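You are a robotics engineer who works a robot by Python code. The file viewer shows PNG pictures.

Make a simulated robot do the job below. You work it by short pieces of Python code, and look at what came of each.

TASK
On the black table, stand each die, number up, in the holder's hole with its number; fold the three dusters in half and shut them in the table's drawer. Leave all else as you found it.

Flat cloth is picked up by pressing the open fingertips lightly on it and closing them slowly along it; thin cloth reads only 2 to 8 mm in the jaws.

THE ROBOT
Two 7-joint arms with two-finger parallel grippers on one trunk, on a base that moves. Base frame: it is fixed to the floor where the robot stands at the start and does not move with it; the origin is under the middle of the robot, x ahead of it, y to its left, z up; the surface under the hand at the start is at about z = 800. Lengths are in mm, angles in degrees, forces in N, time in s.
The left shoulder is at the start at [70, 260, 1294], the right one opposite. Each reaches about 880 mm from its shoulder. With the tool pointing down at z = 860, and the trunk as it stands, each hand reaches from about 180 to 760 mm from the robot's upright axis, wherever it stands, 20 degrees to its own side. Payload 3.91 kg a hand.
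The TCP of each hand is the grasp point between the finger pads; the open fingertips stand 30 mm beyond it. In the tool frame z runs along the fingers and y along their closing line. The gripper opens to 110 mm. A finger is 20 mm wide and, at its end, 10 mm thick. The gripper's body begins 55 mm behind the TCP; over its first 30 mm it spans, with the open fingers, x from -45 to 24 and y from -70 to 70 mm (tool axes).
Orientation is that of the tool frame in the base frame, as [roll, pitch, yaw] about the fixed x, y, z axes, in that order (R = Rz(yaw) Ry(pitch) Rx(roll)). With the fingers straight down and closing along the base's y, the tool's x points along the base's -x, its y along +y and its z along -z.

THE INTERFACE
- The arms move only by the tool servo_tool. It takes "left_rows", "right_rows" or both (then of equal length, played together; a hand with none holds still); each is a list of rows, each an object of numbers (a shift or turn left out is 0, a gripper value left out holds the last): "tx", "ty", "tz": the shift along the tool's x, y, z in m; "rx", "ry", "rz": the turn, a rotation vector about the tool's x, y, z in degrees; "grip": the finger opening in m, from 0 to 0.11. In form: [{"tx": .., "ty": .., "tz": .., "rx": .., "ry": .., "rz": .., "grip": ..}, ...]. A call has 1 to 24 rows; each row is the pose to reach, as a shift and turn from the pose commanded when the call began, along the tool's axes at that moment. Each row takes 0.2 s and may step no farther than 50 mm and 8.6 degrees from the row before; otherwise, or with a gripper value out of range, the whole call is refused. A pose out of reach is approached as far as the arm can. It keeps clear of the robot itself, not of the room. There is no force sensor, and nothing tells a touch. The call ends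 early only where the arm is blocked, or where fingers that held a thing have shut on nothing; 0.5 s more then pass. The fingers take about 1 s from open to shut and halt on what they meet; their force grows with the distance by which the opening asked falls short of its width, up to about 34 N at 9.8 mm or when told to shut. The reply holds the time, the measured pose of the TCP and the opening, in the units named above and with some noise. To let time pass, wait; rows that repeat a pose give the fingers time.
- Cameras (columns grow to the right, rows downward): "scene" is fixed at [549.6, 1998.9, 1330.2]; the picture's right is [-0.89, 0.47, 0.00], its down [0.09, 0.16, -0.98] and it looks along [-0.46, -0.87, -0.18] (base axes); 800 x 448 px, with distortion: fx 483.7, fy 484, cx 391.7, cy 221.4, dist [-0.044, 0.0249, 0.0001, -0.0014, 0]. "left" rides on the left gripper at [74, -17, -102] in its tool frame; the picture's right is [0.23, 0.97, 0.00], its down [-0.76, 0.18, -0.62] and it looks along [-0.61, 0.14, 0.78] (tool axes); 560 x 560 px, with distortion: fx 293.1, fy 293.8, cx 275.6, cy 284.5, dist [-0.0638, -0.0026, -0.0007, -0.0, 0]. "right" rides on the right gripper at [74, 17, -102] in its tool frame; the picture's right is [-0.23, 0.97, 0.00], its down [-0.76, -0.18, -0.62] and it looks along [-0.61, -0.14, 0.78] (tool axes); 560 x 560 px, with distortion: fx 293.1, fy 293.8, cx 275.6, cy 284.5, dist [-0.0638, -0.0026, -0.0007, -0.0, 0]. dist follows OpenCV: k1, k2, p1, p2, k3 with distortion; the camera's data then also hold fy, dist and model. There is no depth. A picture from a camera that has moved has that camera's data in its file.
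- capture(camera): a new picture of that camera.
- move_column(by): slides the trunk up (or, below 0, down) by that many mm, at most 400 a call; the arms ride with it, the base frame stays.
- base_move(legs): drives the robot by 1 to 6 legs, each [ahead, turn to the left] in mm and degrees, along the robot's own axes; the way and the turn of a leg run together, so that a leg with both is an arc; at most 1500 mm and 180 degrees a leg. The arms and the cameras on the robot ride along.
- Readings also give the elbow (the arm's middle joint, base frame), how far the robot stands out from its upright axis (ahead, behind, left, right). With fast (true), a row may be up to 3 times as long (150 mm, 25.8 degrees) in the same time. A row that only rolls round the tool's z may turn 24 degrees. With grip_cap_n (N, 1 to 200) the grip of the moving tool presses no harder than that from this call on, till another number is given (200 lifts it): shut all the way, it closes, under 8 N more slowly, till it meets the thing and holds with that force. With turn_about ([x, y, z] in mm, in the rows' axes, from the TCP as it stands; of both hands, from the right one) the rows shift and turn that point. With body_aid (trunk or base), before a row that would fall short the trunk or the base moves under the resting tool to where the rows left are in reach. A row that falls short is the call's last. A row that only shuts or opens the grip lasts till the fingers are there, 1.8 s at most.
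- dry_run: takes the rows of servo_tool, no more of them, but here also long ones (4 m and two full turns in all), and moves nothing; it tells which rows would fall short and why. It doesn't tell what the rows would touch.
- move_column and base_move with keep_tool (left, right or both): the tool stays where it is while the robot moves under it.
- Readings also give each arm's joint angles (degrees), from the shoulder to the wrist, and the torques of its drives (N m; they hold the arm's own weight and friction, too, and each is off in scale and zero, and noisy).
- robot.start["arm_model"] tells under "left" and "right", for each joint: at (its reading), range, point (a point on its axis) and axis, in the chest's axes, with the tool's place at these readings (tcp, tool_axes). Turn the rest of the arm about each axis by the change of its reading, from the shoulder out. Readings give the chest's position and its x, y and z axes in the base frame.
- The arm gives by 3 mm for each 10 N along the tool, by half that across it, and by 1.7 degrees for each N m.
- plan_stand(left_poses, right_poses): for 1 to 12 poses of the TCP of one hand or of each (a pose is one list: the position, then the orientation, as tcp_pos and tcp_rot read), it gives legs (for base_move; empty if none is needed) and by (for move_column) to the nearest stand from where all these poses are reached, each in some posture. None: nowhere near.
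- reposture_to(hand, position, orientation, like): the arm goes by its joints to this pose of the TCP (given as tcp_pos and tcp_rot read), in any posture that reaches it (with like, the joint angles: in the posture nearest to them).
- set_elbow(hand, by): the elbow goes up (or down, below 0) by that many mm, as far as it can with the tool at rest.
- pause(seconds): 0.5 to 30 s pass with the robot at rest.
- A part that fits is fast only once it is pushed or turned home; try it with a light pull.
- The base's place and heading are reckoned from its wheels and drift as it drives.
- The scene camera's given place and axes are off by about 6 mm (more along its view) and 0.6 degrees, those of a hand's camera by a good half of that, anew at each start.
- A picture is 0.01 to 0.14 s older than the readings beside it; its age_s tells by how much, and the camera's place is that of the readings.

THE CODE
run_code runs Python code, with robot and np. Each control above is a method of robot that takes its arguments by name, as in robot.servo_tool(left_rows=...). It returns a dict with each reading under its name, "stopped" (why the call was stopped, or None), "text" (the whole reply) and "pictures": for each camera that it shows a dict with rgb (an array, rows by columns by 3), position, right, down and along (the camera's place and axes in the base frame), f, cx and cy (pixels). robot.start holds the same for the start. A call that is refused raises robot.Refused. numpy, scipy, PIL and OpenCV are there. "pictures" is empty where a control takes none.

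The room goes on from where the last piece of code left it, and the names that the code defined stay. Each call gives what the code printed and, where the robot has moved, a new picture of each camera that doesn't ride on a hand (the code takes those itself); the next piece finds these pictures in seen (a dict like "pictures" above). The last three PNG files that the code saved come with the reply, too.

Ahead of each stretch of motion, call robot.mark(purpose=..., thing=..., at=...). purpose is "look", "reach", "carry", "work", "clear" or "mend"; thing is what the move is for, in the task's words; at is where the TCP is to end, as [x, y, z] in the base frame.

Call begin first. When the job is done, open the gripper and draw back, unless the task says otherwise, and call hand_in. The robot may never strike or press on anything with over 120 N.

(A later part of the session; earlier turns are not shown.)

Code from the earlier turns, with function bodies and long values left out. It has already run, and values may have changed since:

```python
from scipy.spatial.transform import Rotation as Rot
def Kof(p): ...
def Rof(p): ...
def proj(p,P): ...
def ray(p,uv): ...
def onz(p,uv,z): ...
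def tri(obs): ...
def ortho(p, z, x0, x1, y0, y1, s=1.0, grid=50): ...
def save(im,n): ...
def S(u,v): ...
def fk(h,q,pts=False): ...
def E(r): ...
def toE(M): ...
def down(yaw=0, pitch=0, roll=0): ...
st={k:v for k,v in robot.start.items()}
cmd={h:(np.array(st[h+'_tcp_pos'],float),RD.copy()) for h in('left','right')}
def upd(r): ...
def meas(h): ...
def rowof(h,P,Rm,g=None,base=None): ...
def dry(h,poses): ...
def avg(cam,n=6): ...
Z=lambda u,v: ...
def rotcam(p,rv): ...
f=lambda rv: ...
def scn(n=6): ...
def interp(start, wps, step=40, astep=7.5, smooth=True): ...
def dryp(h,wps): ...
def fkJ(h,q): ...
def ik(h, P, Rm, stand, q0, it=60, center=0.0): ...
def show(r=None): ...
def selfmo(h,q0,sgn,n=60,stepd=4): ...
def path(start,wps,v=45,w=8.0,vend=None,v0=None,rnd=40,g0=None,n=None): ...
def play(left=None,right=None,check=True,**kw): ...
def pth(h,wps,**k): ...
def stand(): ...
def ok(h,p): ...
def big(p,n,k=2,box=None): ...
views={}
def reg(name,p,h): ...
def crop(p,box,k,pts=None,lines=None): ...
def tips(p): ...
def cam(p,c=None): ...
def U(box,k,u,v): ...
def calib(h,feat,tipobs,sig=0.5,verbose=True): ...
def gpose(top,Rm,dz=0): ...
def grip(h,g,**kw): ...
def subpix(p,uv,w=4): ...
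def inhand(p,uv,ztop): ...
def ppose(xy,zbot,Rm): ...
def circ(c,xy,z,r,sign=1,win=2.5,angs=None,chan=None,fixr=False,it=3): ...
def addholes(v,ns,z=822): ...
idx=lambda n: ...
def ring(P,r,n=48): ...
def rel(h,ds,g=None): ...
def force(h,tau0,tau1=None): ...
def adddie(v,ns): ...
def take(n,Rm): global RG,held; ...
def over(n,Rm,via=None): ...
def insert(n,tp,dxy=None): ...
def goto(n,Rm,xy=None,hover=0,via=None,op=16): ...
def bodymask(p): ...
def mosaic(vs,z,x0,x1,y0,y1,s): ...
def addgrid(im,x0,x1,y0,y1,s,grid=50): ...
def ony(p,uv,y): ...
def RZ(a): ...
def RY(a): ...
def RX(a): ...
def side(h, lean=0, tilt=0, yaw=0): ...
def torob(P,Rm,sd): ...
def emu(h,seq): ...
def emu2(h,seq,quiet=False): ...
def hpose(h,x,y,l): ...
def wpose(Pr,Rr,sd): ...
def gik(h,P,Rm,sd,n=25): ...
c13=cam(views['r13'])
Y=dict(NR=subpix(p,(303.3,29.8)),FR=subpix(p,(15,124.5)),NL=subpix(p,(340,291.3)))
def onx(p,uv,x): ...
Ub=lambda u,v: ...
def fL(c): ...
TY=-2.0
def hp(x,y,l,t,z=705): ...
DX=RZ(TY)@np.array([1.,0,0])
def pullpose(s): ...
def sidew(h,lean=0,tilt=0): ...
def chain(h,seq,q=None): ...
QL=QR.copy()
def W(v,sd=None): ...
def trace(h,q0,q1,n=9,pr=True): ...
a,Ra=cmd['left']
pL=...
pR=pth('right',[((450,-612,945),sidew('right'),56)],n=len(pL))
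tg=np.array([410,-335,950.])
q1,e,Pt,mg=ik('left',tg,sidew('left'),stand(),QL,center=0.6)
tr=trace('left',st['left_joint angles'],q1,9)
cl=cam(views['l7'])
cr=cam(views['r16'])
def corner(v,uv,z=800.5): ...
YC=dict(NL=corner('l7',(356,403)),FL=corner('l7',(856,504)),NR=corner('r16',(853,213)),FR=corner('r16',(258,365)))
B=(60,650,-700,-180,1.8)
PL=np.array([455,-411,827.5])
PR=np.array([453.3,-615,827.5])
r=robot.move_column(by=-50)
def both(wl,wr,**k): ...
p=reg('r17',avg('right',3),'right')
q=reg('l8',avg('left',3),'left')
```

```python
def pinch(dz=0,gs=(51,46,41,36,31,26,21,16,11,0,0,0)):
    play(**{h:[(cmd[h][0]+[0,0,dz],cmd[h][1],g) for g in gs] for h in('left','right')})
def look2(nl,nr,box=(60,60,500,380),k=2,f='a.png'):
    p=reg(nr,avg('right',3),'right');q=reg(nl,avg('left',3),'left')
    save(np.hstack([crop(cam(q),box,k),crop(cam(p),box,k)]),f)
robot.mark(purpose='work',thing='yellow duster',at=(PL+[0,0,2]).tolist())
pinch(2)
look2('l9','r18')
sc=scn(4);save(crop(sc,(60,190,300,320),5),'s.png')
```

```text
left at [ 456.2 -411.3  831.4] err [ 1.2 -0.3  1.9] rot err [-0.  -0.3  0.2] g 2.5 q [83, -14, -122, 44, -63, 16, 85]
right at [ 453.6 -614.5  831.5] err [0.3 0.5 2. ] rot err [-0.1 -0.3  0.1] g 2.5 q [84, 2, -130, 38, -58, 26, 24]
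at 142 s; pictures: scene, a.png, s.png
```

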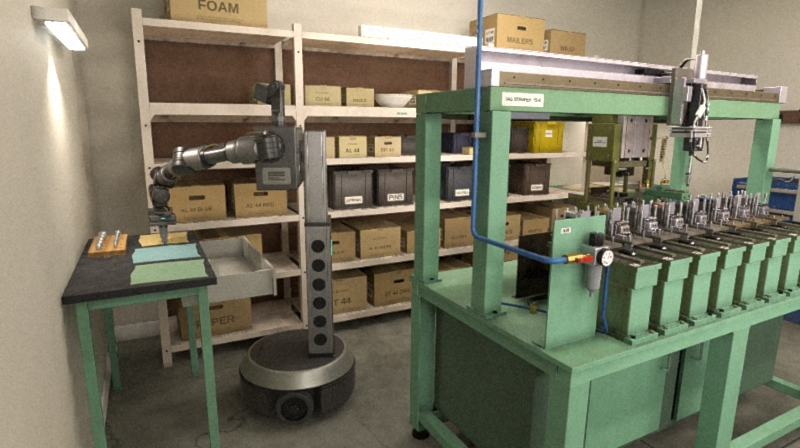

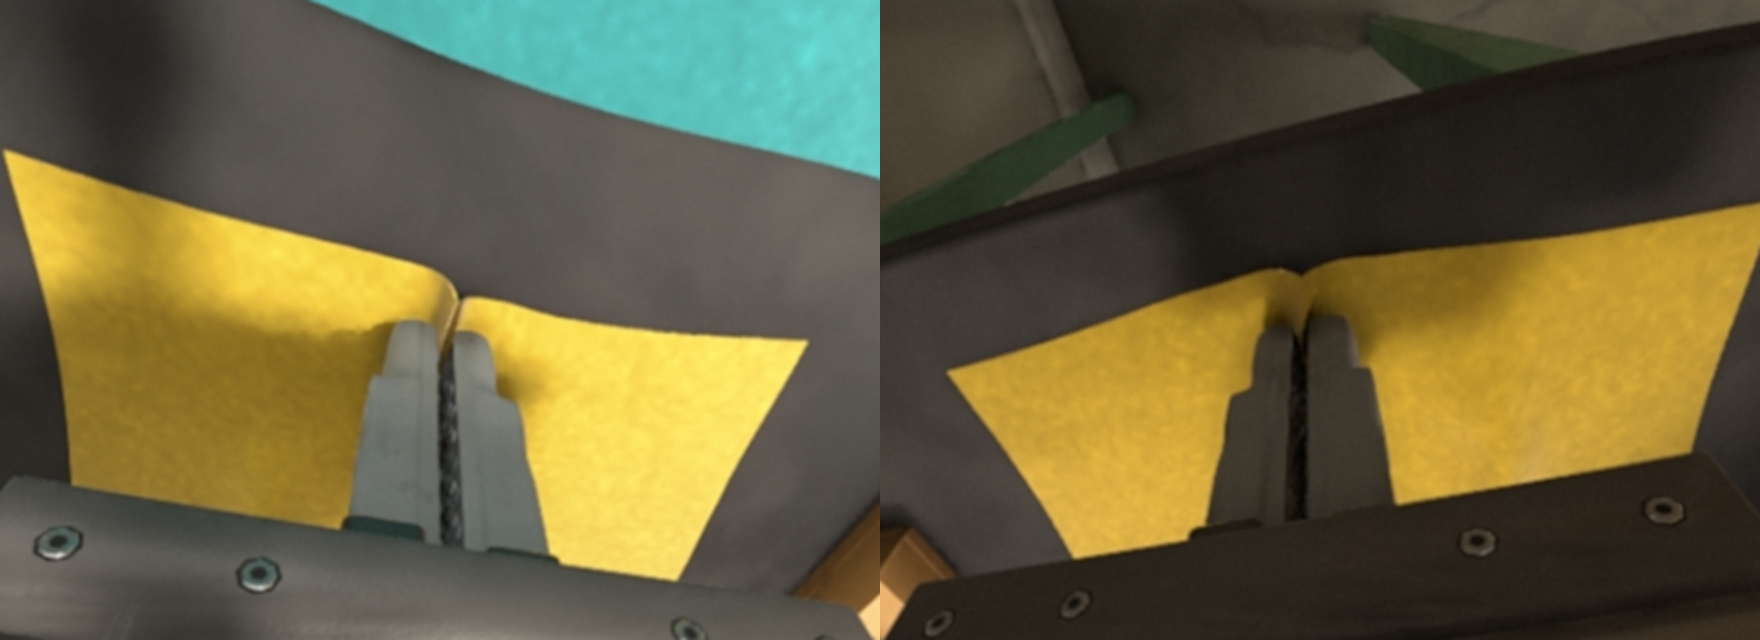

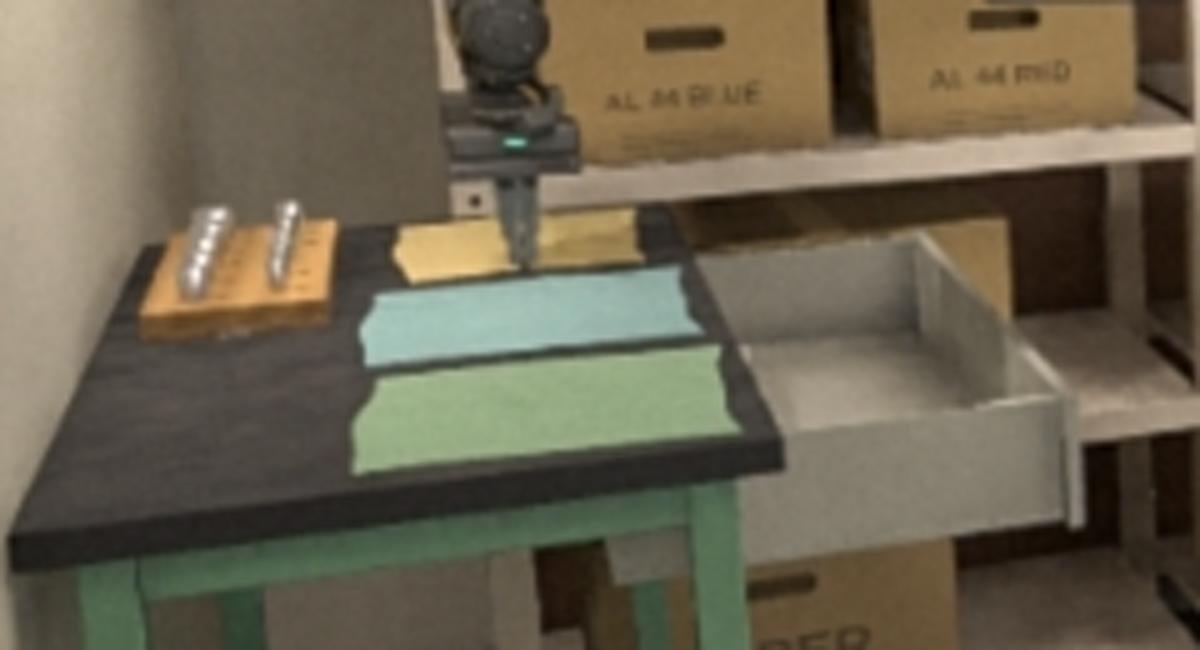

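```python
def cc(v,u,vv,z=800.5,off=0,box=(60,60),k=2): return onz(cam(views[v]),subpix(views[v],U(box,k,u-off,vv),3),z)[0].round(1)
print(cc('l9',4,150),cc('l9',808,341),cc('r18',947,371,off=880))
play(**both([(PL+[0,0,135],sidew('left'))],[(PR+[0,0,135],sidew('right'))],v=25,v0=6))
look2('l10','r19',box=(0,0,560,380),k=1.6)
sc=scn(6);save(crop(sc,(90,170,270,300),7),'s.png')
```

```text
[ 354.6 -378.3  800.5] [ 551.2 -387.2  800.5] [ 553.6 -636.2  800.5]
left at [ 455.5 -411.2  962. ] err [ 0.5 -0.2 -0.5] rot err [-0.   0.   0.1] g 2.5 q [98, -9, -114, 59, -72, 19, 90]
right at [ 453.4 -615.2  962. ] err [ 0.1 -0.2 -0.5] rot err [-0.1 -0.1  0.1] g 1.8 q [99, 8, -123, 52, -69, 26, 26]
at 145 s; pictures: scene, a.png, s.png
```

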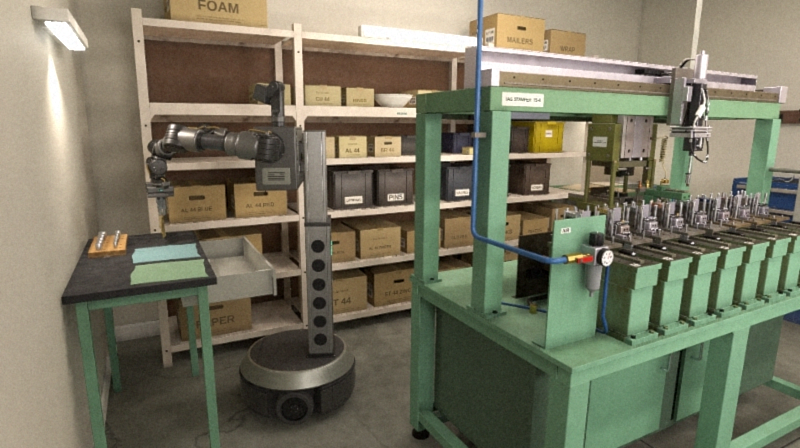

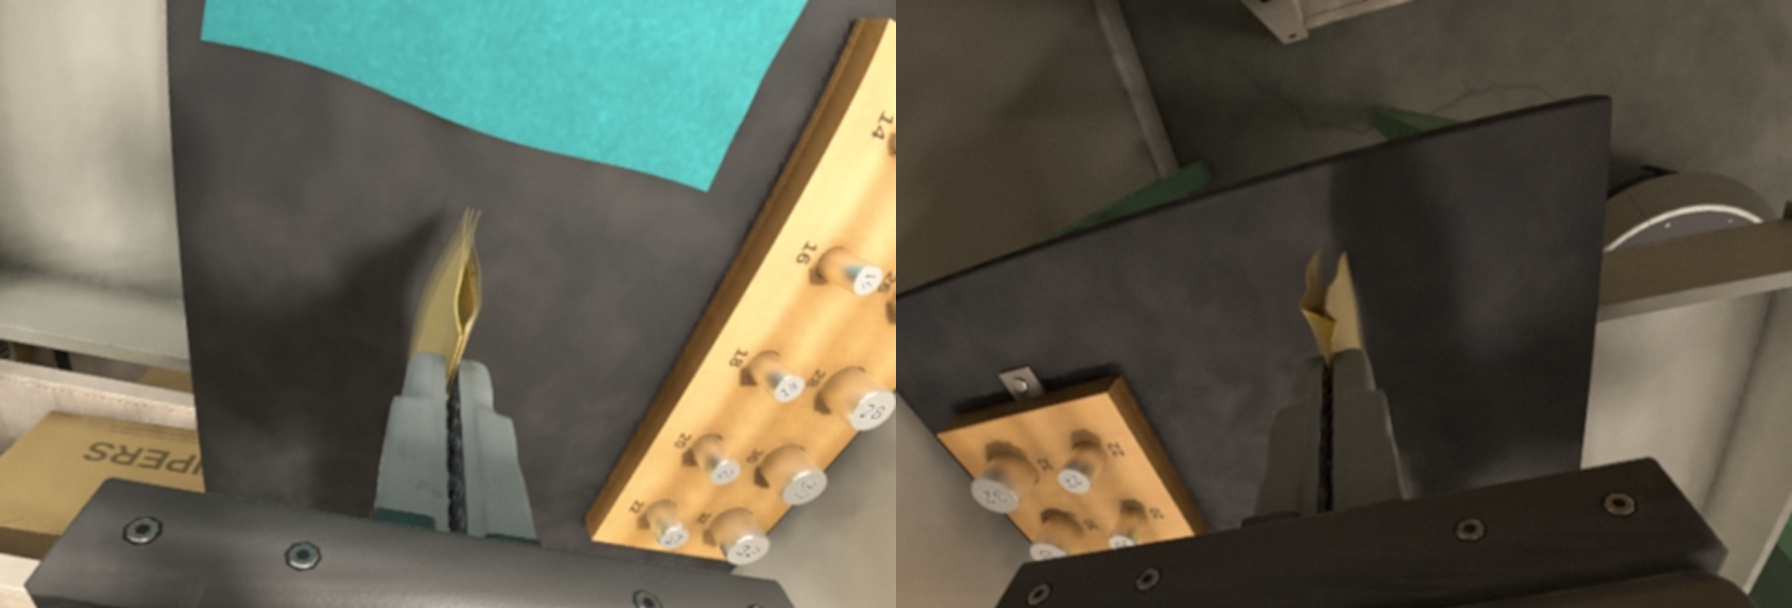

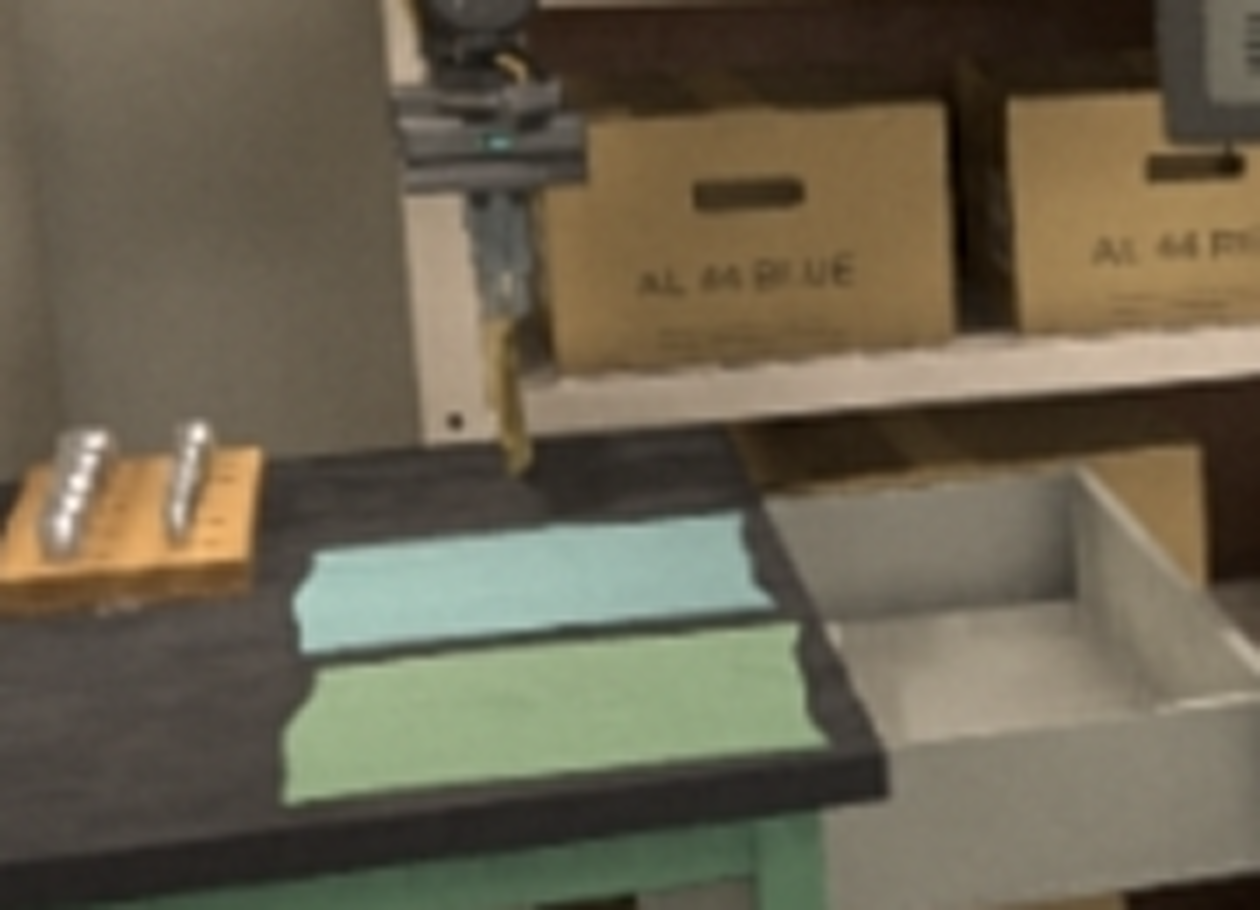

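```python
DY=RZ(TY)@np.array([0,1.,0]);EDGE=np.array([311.5,-410,0.])   # a point of the table's front edge
ZF=670.
def TP(d,v,ztip): return EDGE+DX*d+DY*v+[0,0,ztip+30]
print('side wall v',(np.array([289,-520,0])-EDGE)@DY,'front d',(np.array([84,-458,0])-EDGE)@DX,'edge d',[(np.array(x)-EDGE)@DX for x in([303.5,-640,0],[308.8,-503,0],[316,-240,0])])
SEP=np.linalg.norm(PL-PR);print(SEP)
def two(pts,vc,sep,**k):
    """pts: (d,ztip[,lean[,grip[,speed]]])"""
    ws={}
    for h,s in(('left',1),('right',-1)):
        ws[h]=[]
        for p in pts:
            l=p[2] if len(p)>2 else 0;Rm=sidew(h,l)
            ws[h].append((TP(p[0],vc+s*sep/2,p[1]-30)-Rm[:,2]*30,Rm,p[3] if len(p)>3 else None,p[4] if len(p)>4 else None))
    return both(ws['left'],ws['right'],**k)
def nog(d): return {h:[(P,R_,None) for P,R_,g in p] for h,p in d.items()}
VC=-110.7+17+26+SEP/2;print(VC,TP(-30,VC-SEP/2,780),TP(-30,VC+SEP/2,780))
robot.mark(purpose='carry',thing='yellow duster',at=TP(-135,VC+SEP/2,680).tolist())
play(**nog(two([(-42,925),(-30,782)],VC,SEP,v=30,v0=6,vend=5,rnd=50)))
look2('l11','r20',box=(0,0,560,380),k=1.6)
sc=scn(3);save(crop(sc,(130,190,310,320),7),'s.png')
```

```text
side wall v -110.71822964790681 front d -225.68623730512425 edge d [np.float64(0.03175762542245682), np.float64(0.547297960381043), np.float64(-1.4356557178392337)]
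204.00708321036308
34.303541605181536 [ 279.15557926 -476.61177409  810.        ] [ 286.27532379 -272.72896648  810.        ]
left at [ 286.9 -272.8  811. ] err [ 0.6 -0.1 -1. ] rot err [-0.   0.   0.1] g 2.5 q [84, 3, -120, 108, -63, -15, 124]
right at [ 279.4 -477.2  810.4] err [ 0.2 -0.6 -1.6] rot err [-0.1 -0.1  0.1] g 1.8 q [83, 17, -116, 101, -64, -12, 62]
at 149 s; pictures: scene, a.png, s.png
```

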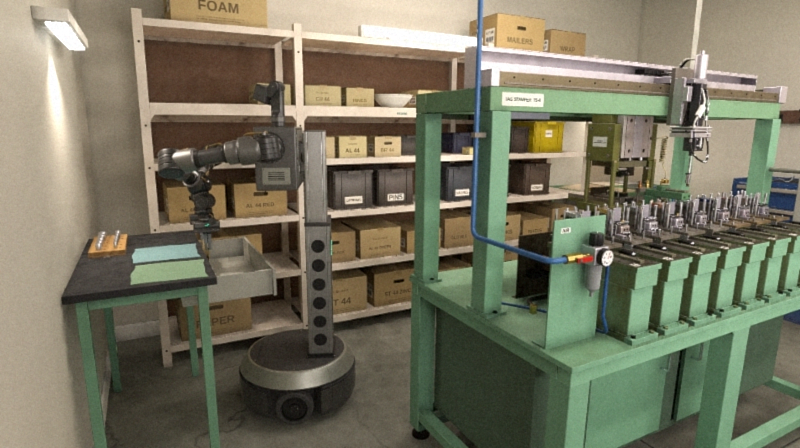

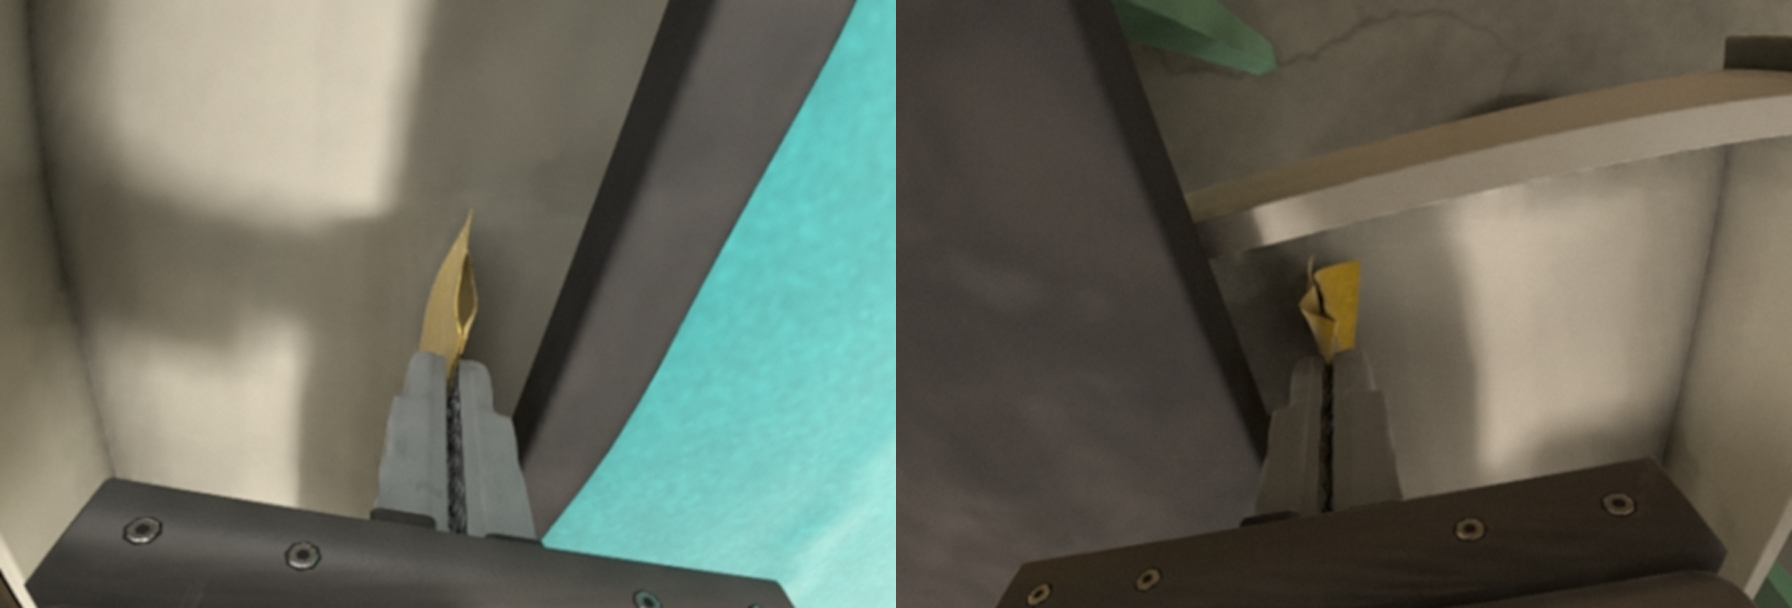

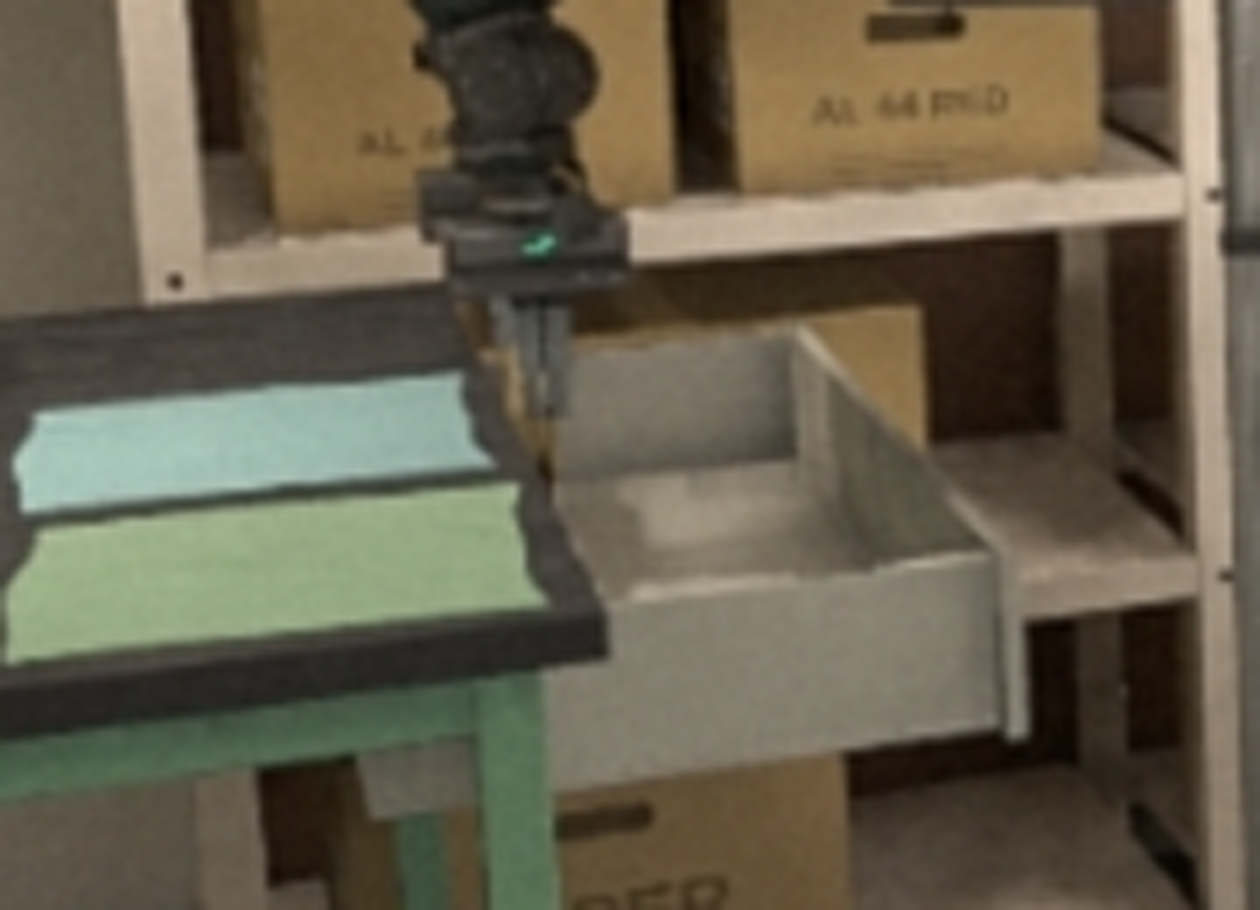

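```python
a_=robot.capture(camera='right')['pictures']['right']
save(np.hstack([np.clip(crop(cam(views['r19']),(235,135,315,255),7)*1.5,0,255).astype(np.uint8),np.clip(crop(cam(views['r20']),(235,135,315,255),7)*1.5,0,255).astype(np.uint8),np.clip(crop(a_,(235,135,315,255),7)*1.5,0,255).astype(np.uint8)]),'a.png')
c=cam(views['r20'])
for z in(680,700,720): print(z,onz(c,[((1360-896)/1.6,262/1.6),((1312-896)/1.6,258/1.6),((1318-896)/1.6,268/1.6)],z).round().tolist())
c=cam(views['l11'])
for z in(680,700): print(z,onz(c,[(471/1.6,209/1.6)],z).round().tolist())
```

```text
680 [[265.0, -483.0, 680.0], [288.0, -491.0, 680.0], [286.0, -486.0, 680.0]]
700 [[265.0, -489.0, 700.0], [285.0, -496.0, 700.0], [284.0, -491.0, 700.0]]
720 [[264.0, -495.0, 720.0], [283.0, -501.0, 720.0], [282.0, -497.0, 720.0]]
680 [[293.0, -238.0, 680.0]]
700 [[291.0, -235.0, 700.0]]
at 149 s; pictures: a.png
```

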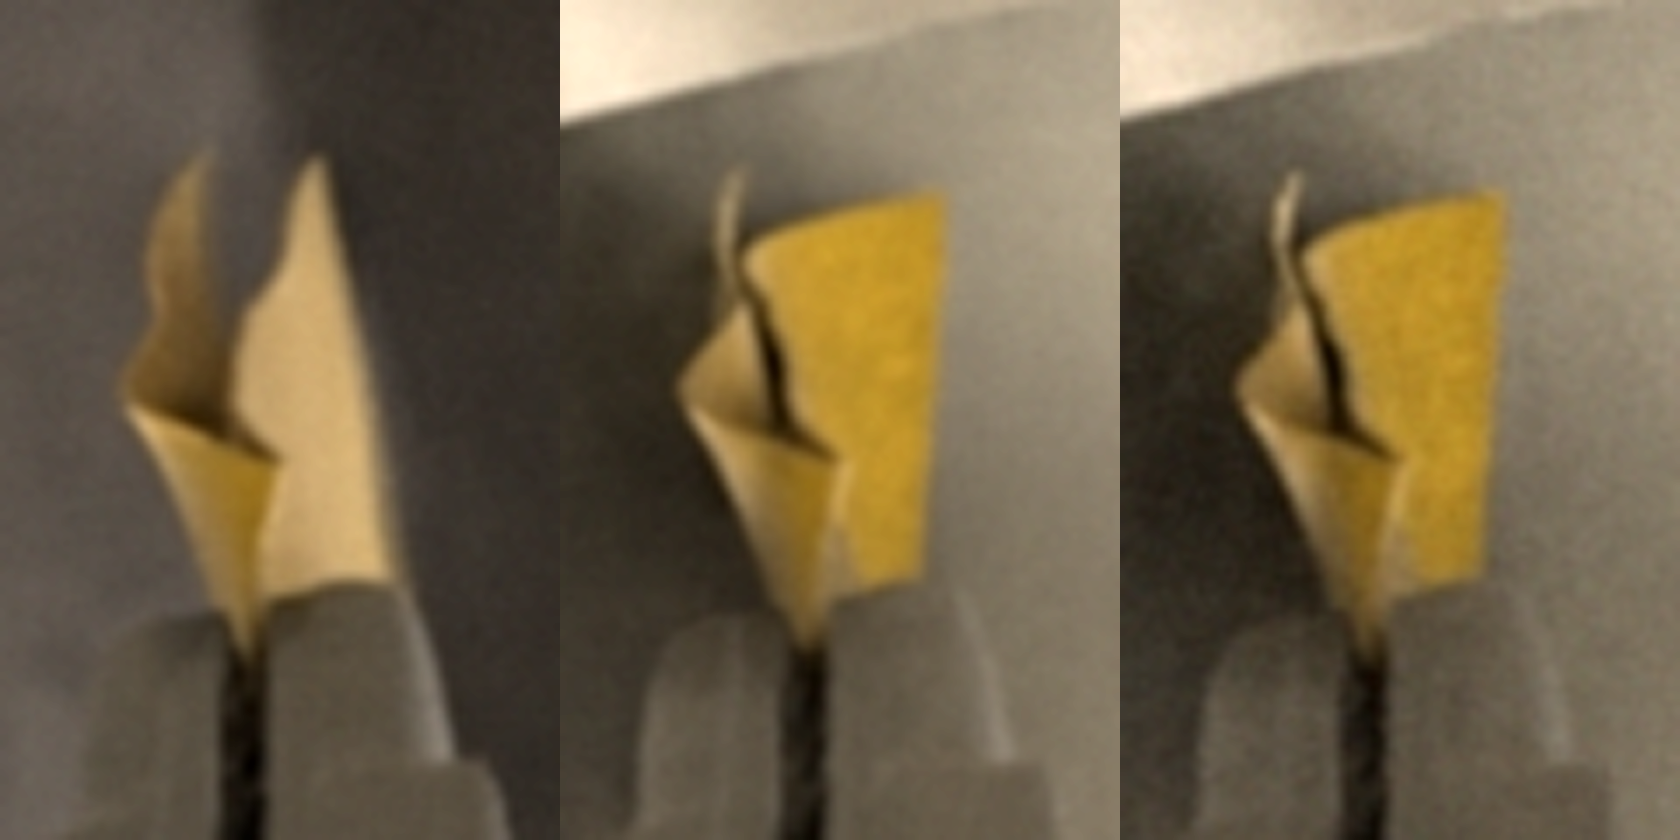

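```python
B=(300,620,-680,-480,2.6)
a=addgrid(ortho(cam(views['r18']),800.5,*B,0),*B,20);b=addgrid(ortho(cam(views['r17']),800.5,*B,0),*B,20)
save(np.hstack([b,a]),'a.png')
c=cam(views['r19']);bx=(235,135)
for y in(-645,-638,-630): print(y,ony(c,[U(bx,7,210,150),U(bx,7,321,155)],y).round().tolist())
c=cam(views['l10'])
for y in(-375,-381,-387): print(y,ony(c,[(471/1.6,209/1.6)],y).round().tolist())
s_=scn(4);save(crop(s_,(170,225,260,295),14),'s.png')
```

```text
-645 [[452.0, -645.0, 886.0], [442.0, -645.0, 897.0]]
-638 [[455.0, -638.0, 856.0], [443.0, -638.0, 870.0]]
-630 [[458.0, -630.0, 823.0], [445.0, -630.0, 838.0]]
-375 [[461.0, -375.0, 841.0]]
-381 [[464.0, -381.0, 806.0]]
-387 [[467.0, -387.0, 771.0]]
at 149 s; pictures: a.png, s.png
```

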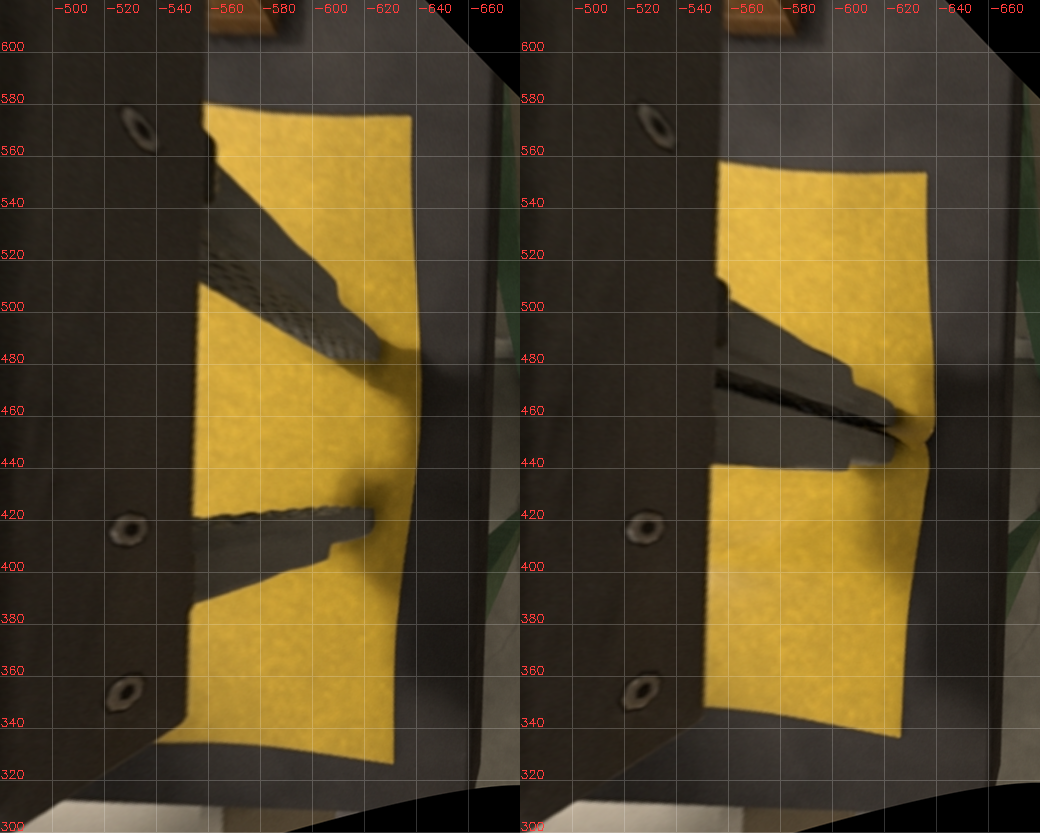

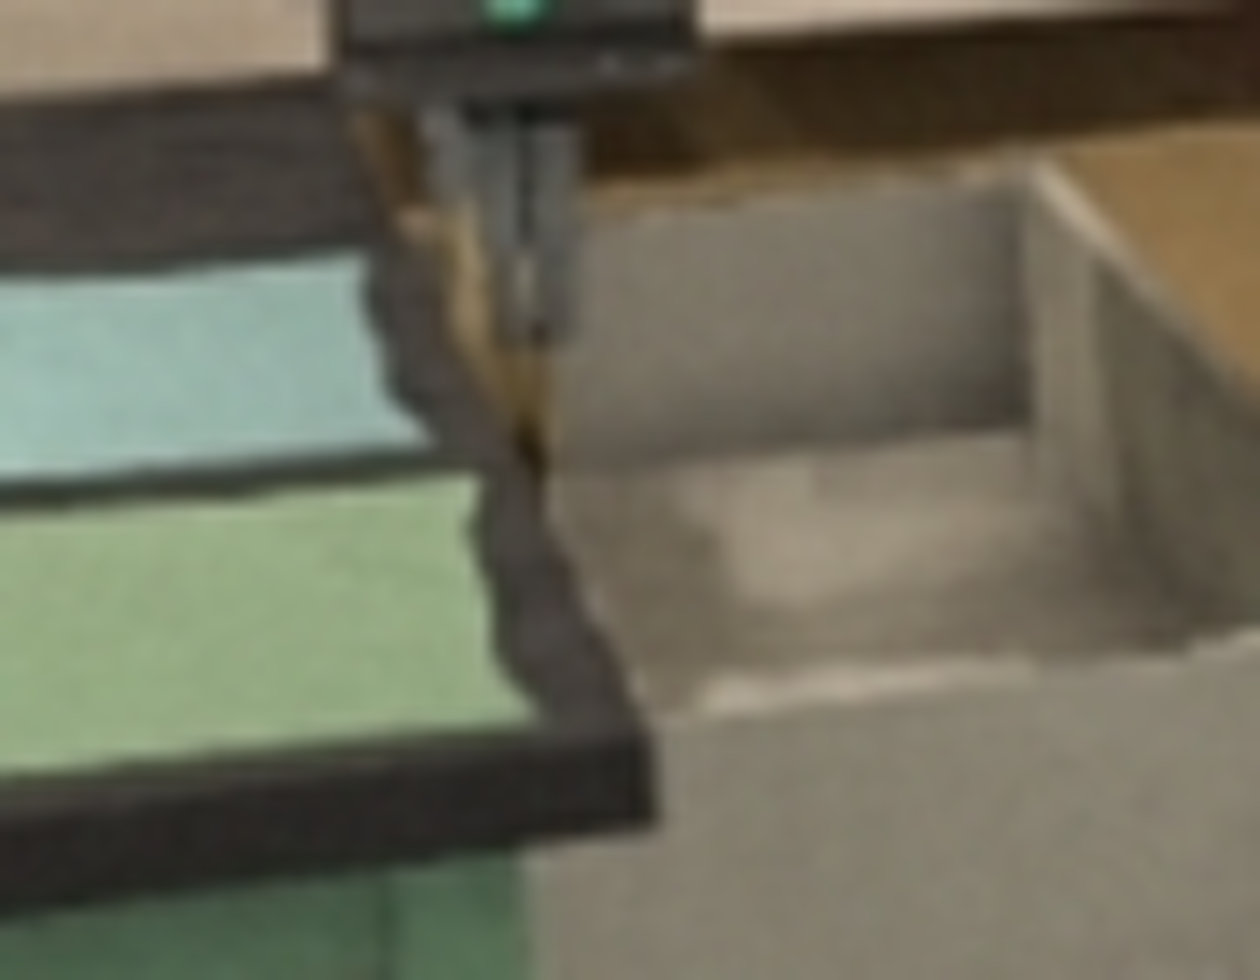

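```python
robot.mark(purpose='mend',thing='yellow duster',at=TP(-16,VC+SEP/2,814).tolist())
play(**nog(two([(-28,803),(-16,814)],VC,SEP,v=12,v0=5,vend=4,rnd=16)))
look2('l11b','r20b',box=(150,80,400,300),k=3,f='b.png')
robot.mark(purpose='work',thing='yellow duster',at=TP(-155,VC+SEP/2,683).tolist())
play(**nog(two([(-42,794),(-72,769),(-156,684,-3)],VC,SEP,v=17,v0=6,vend=5,rnd=30)))
look2('l12','r21',box=(0,0,560,380),k=1.6)
sc=scn(3);save(crop(sc,(170,225,290,305),10),'s.png')
```

```text
left at [ 300.3 -273.3  843.3] err [ 0.  -0.1 -0.7] rot err [ 0.  -0.   0.2] g 2.5 q [87, 5, -117, 110, -65, -12, 125]
right at [ 293.1 -477.2  843.6] err [-0.  -0.1 -0.4] rot err [-0.1 -0.1  0.1] g 1.8 q [86, 17, -114, 102, -66, -9, 64]
left at [ 162.5 -268.3  713.3] err [ 0.6  0.1 -0.7] rot err [-0.1  0.   0.2] g 2.5 q [66, -7, -126, 103, -60, -28, 130]
right at [ 154.2 -472.4  713.2] err [-0.6 -0.1 -0.8] rot err [-0.  -0.4  0.1] g 1.8 q [69, 21, -124, 108, -57, -28, 63]
at 153 s; pictures: scene, b.png, a.png, s.png
```

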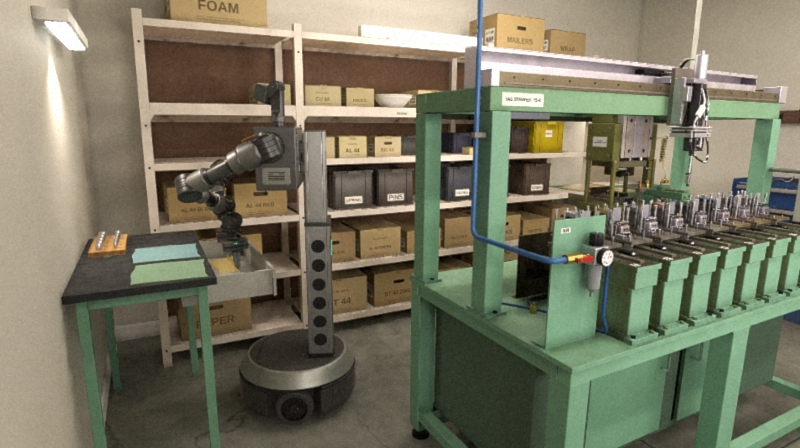

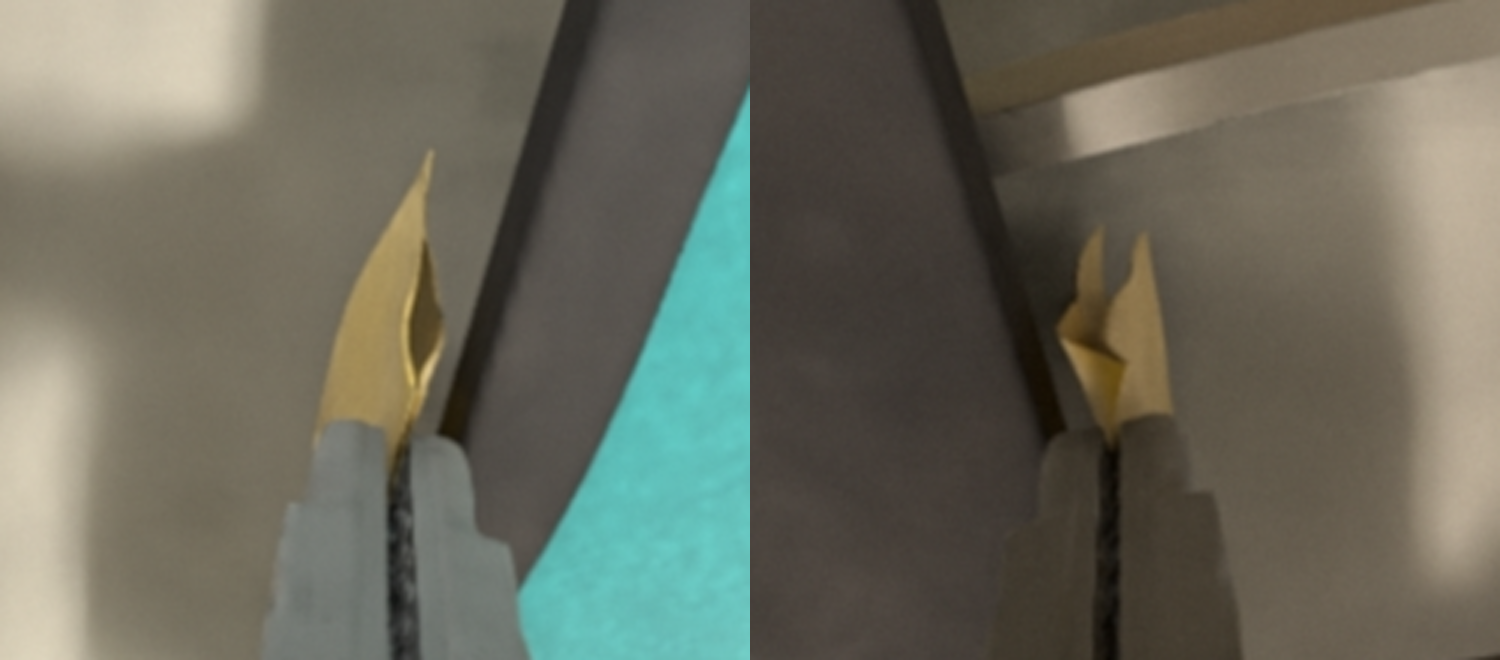

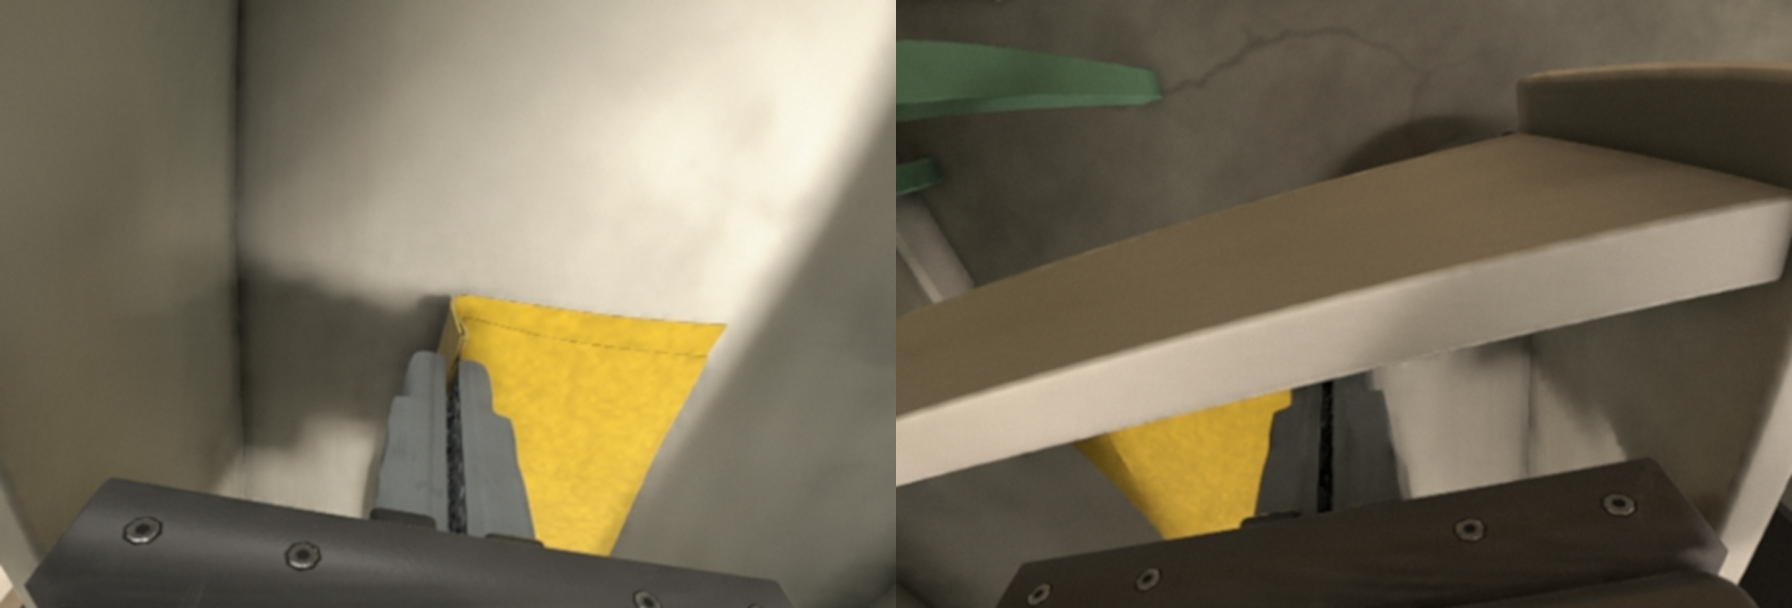

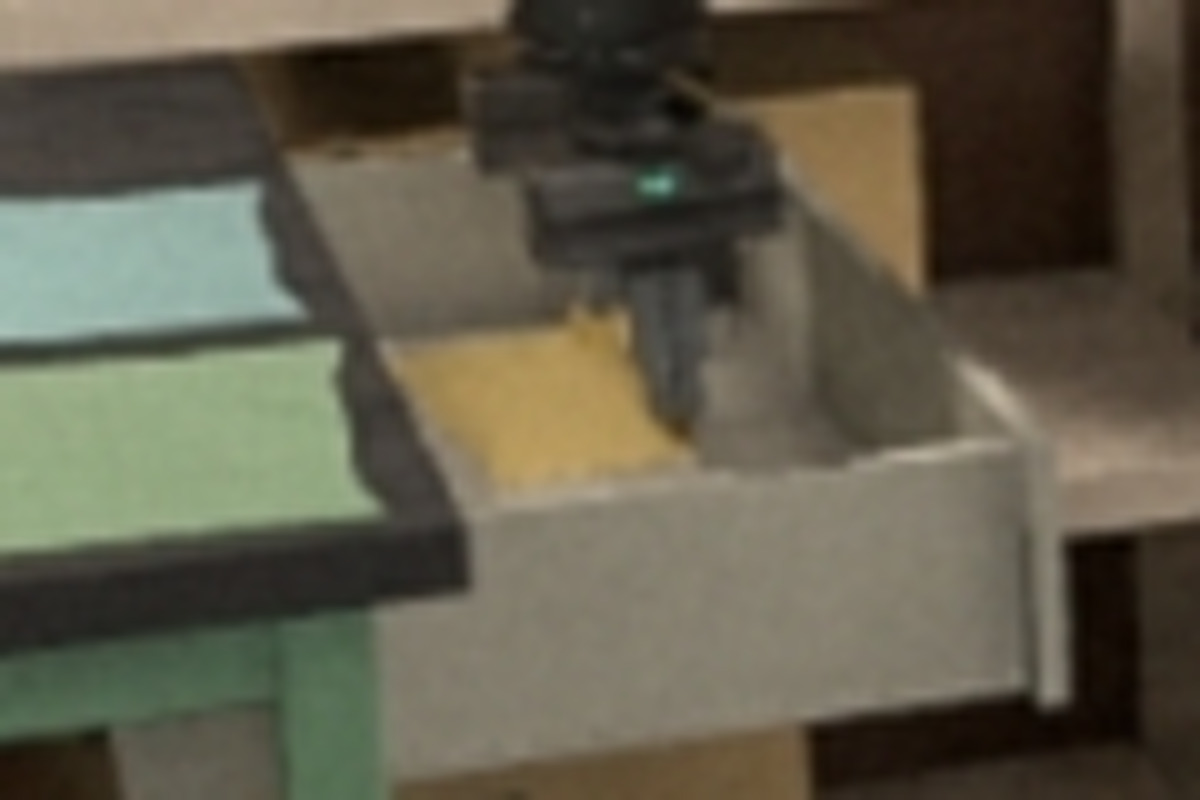

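```python
robot.mark(purpose='clear',thing='yellow duster',at=TP(-150,VC+SEP/2,850).tolist())
play(**{h:[(cmd[h][0],cmd[h][1],15)] for h in cmd})
play(**nog(two([(-176,680,-9),(-193,681,-12),(-190,720,-12),(-160,830,0)],VC,SEP,v=30,v0=6,vend=10,rnd=14)))
look2('l13','r22',box=(0,0,560,380),k=1.6)
B=(60,340,-540,-200,2.6)
save(np.hstack([addgrid(ortho(cam(views[v]),672,*B,0),*B,50) for v in('l13','r22')]),'b.png')
sc=scn(3);save(crop(sc,(170,225,290,305),10),'s.png')
```

```text
left at [ 162.7 -268.4  713.2] err [ 0.8 -0.  -0.8] rot err [-0.1  0.   0.2] g 15.5 q [66, -7, -126, 103, -60, -28, 130]
right at [ 154.7 -472.6  713. ] err [-0.1 -0.3 -1. ] rot err [-0.  -0.3  0.1] g 14.8 q [69, 21, -124, 108, -57, -28, 63]
left at [ 156.5 -268.3  859.1] err [ 0.1 -0.1 -0.9] rot err [-0.  -0.1 -0.1] g 15.5 q [86, -13, -116, 126, -72, -18, 158]
right at [ 149.1 -473.   859. ] err [-0.1 -0.9 -1. ] rot err [ 0.2 -0.   0.1] g 14.8 q [87, 23, -118, 134, -70, -22, 87]
at 156 s; pictures: scene, a.png, b.png, s.png
```

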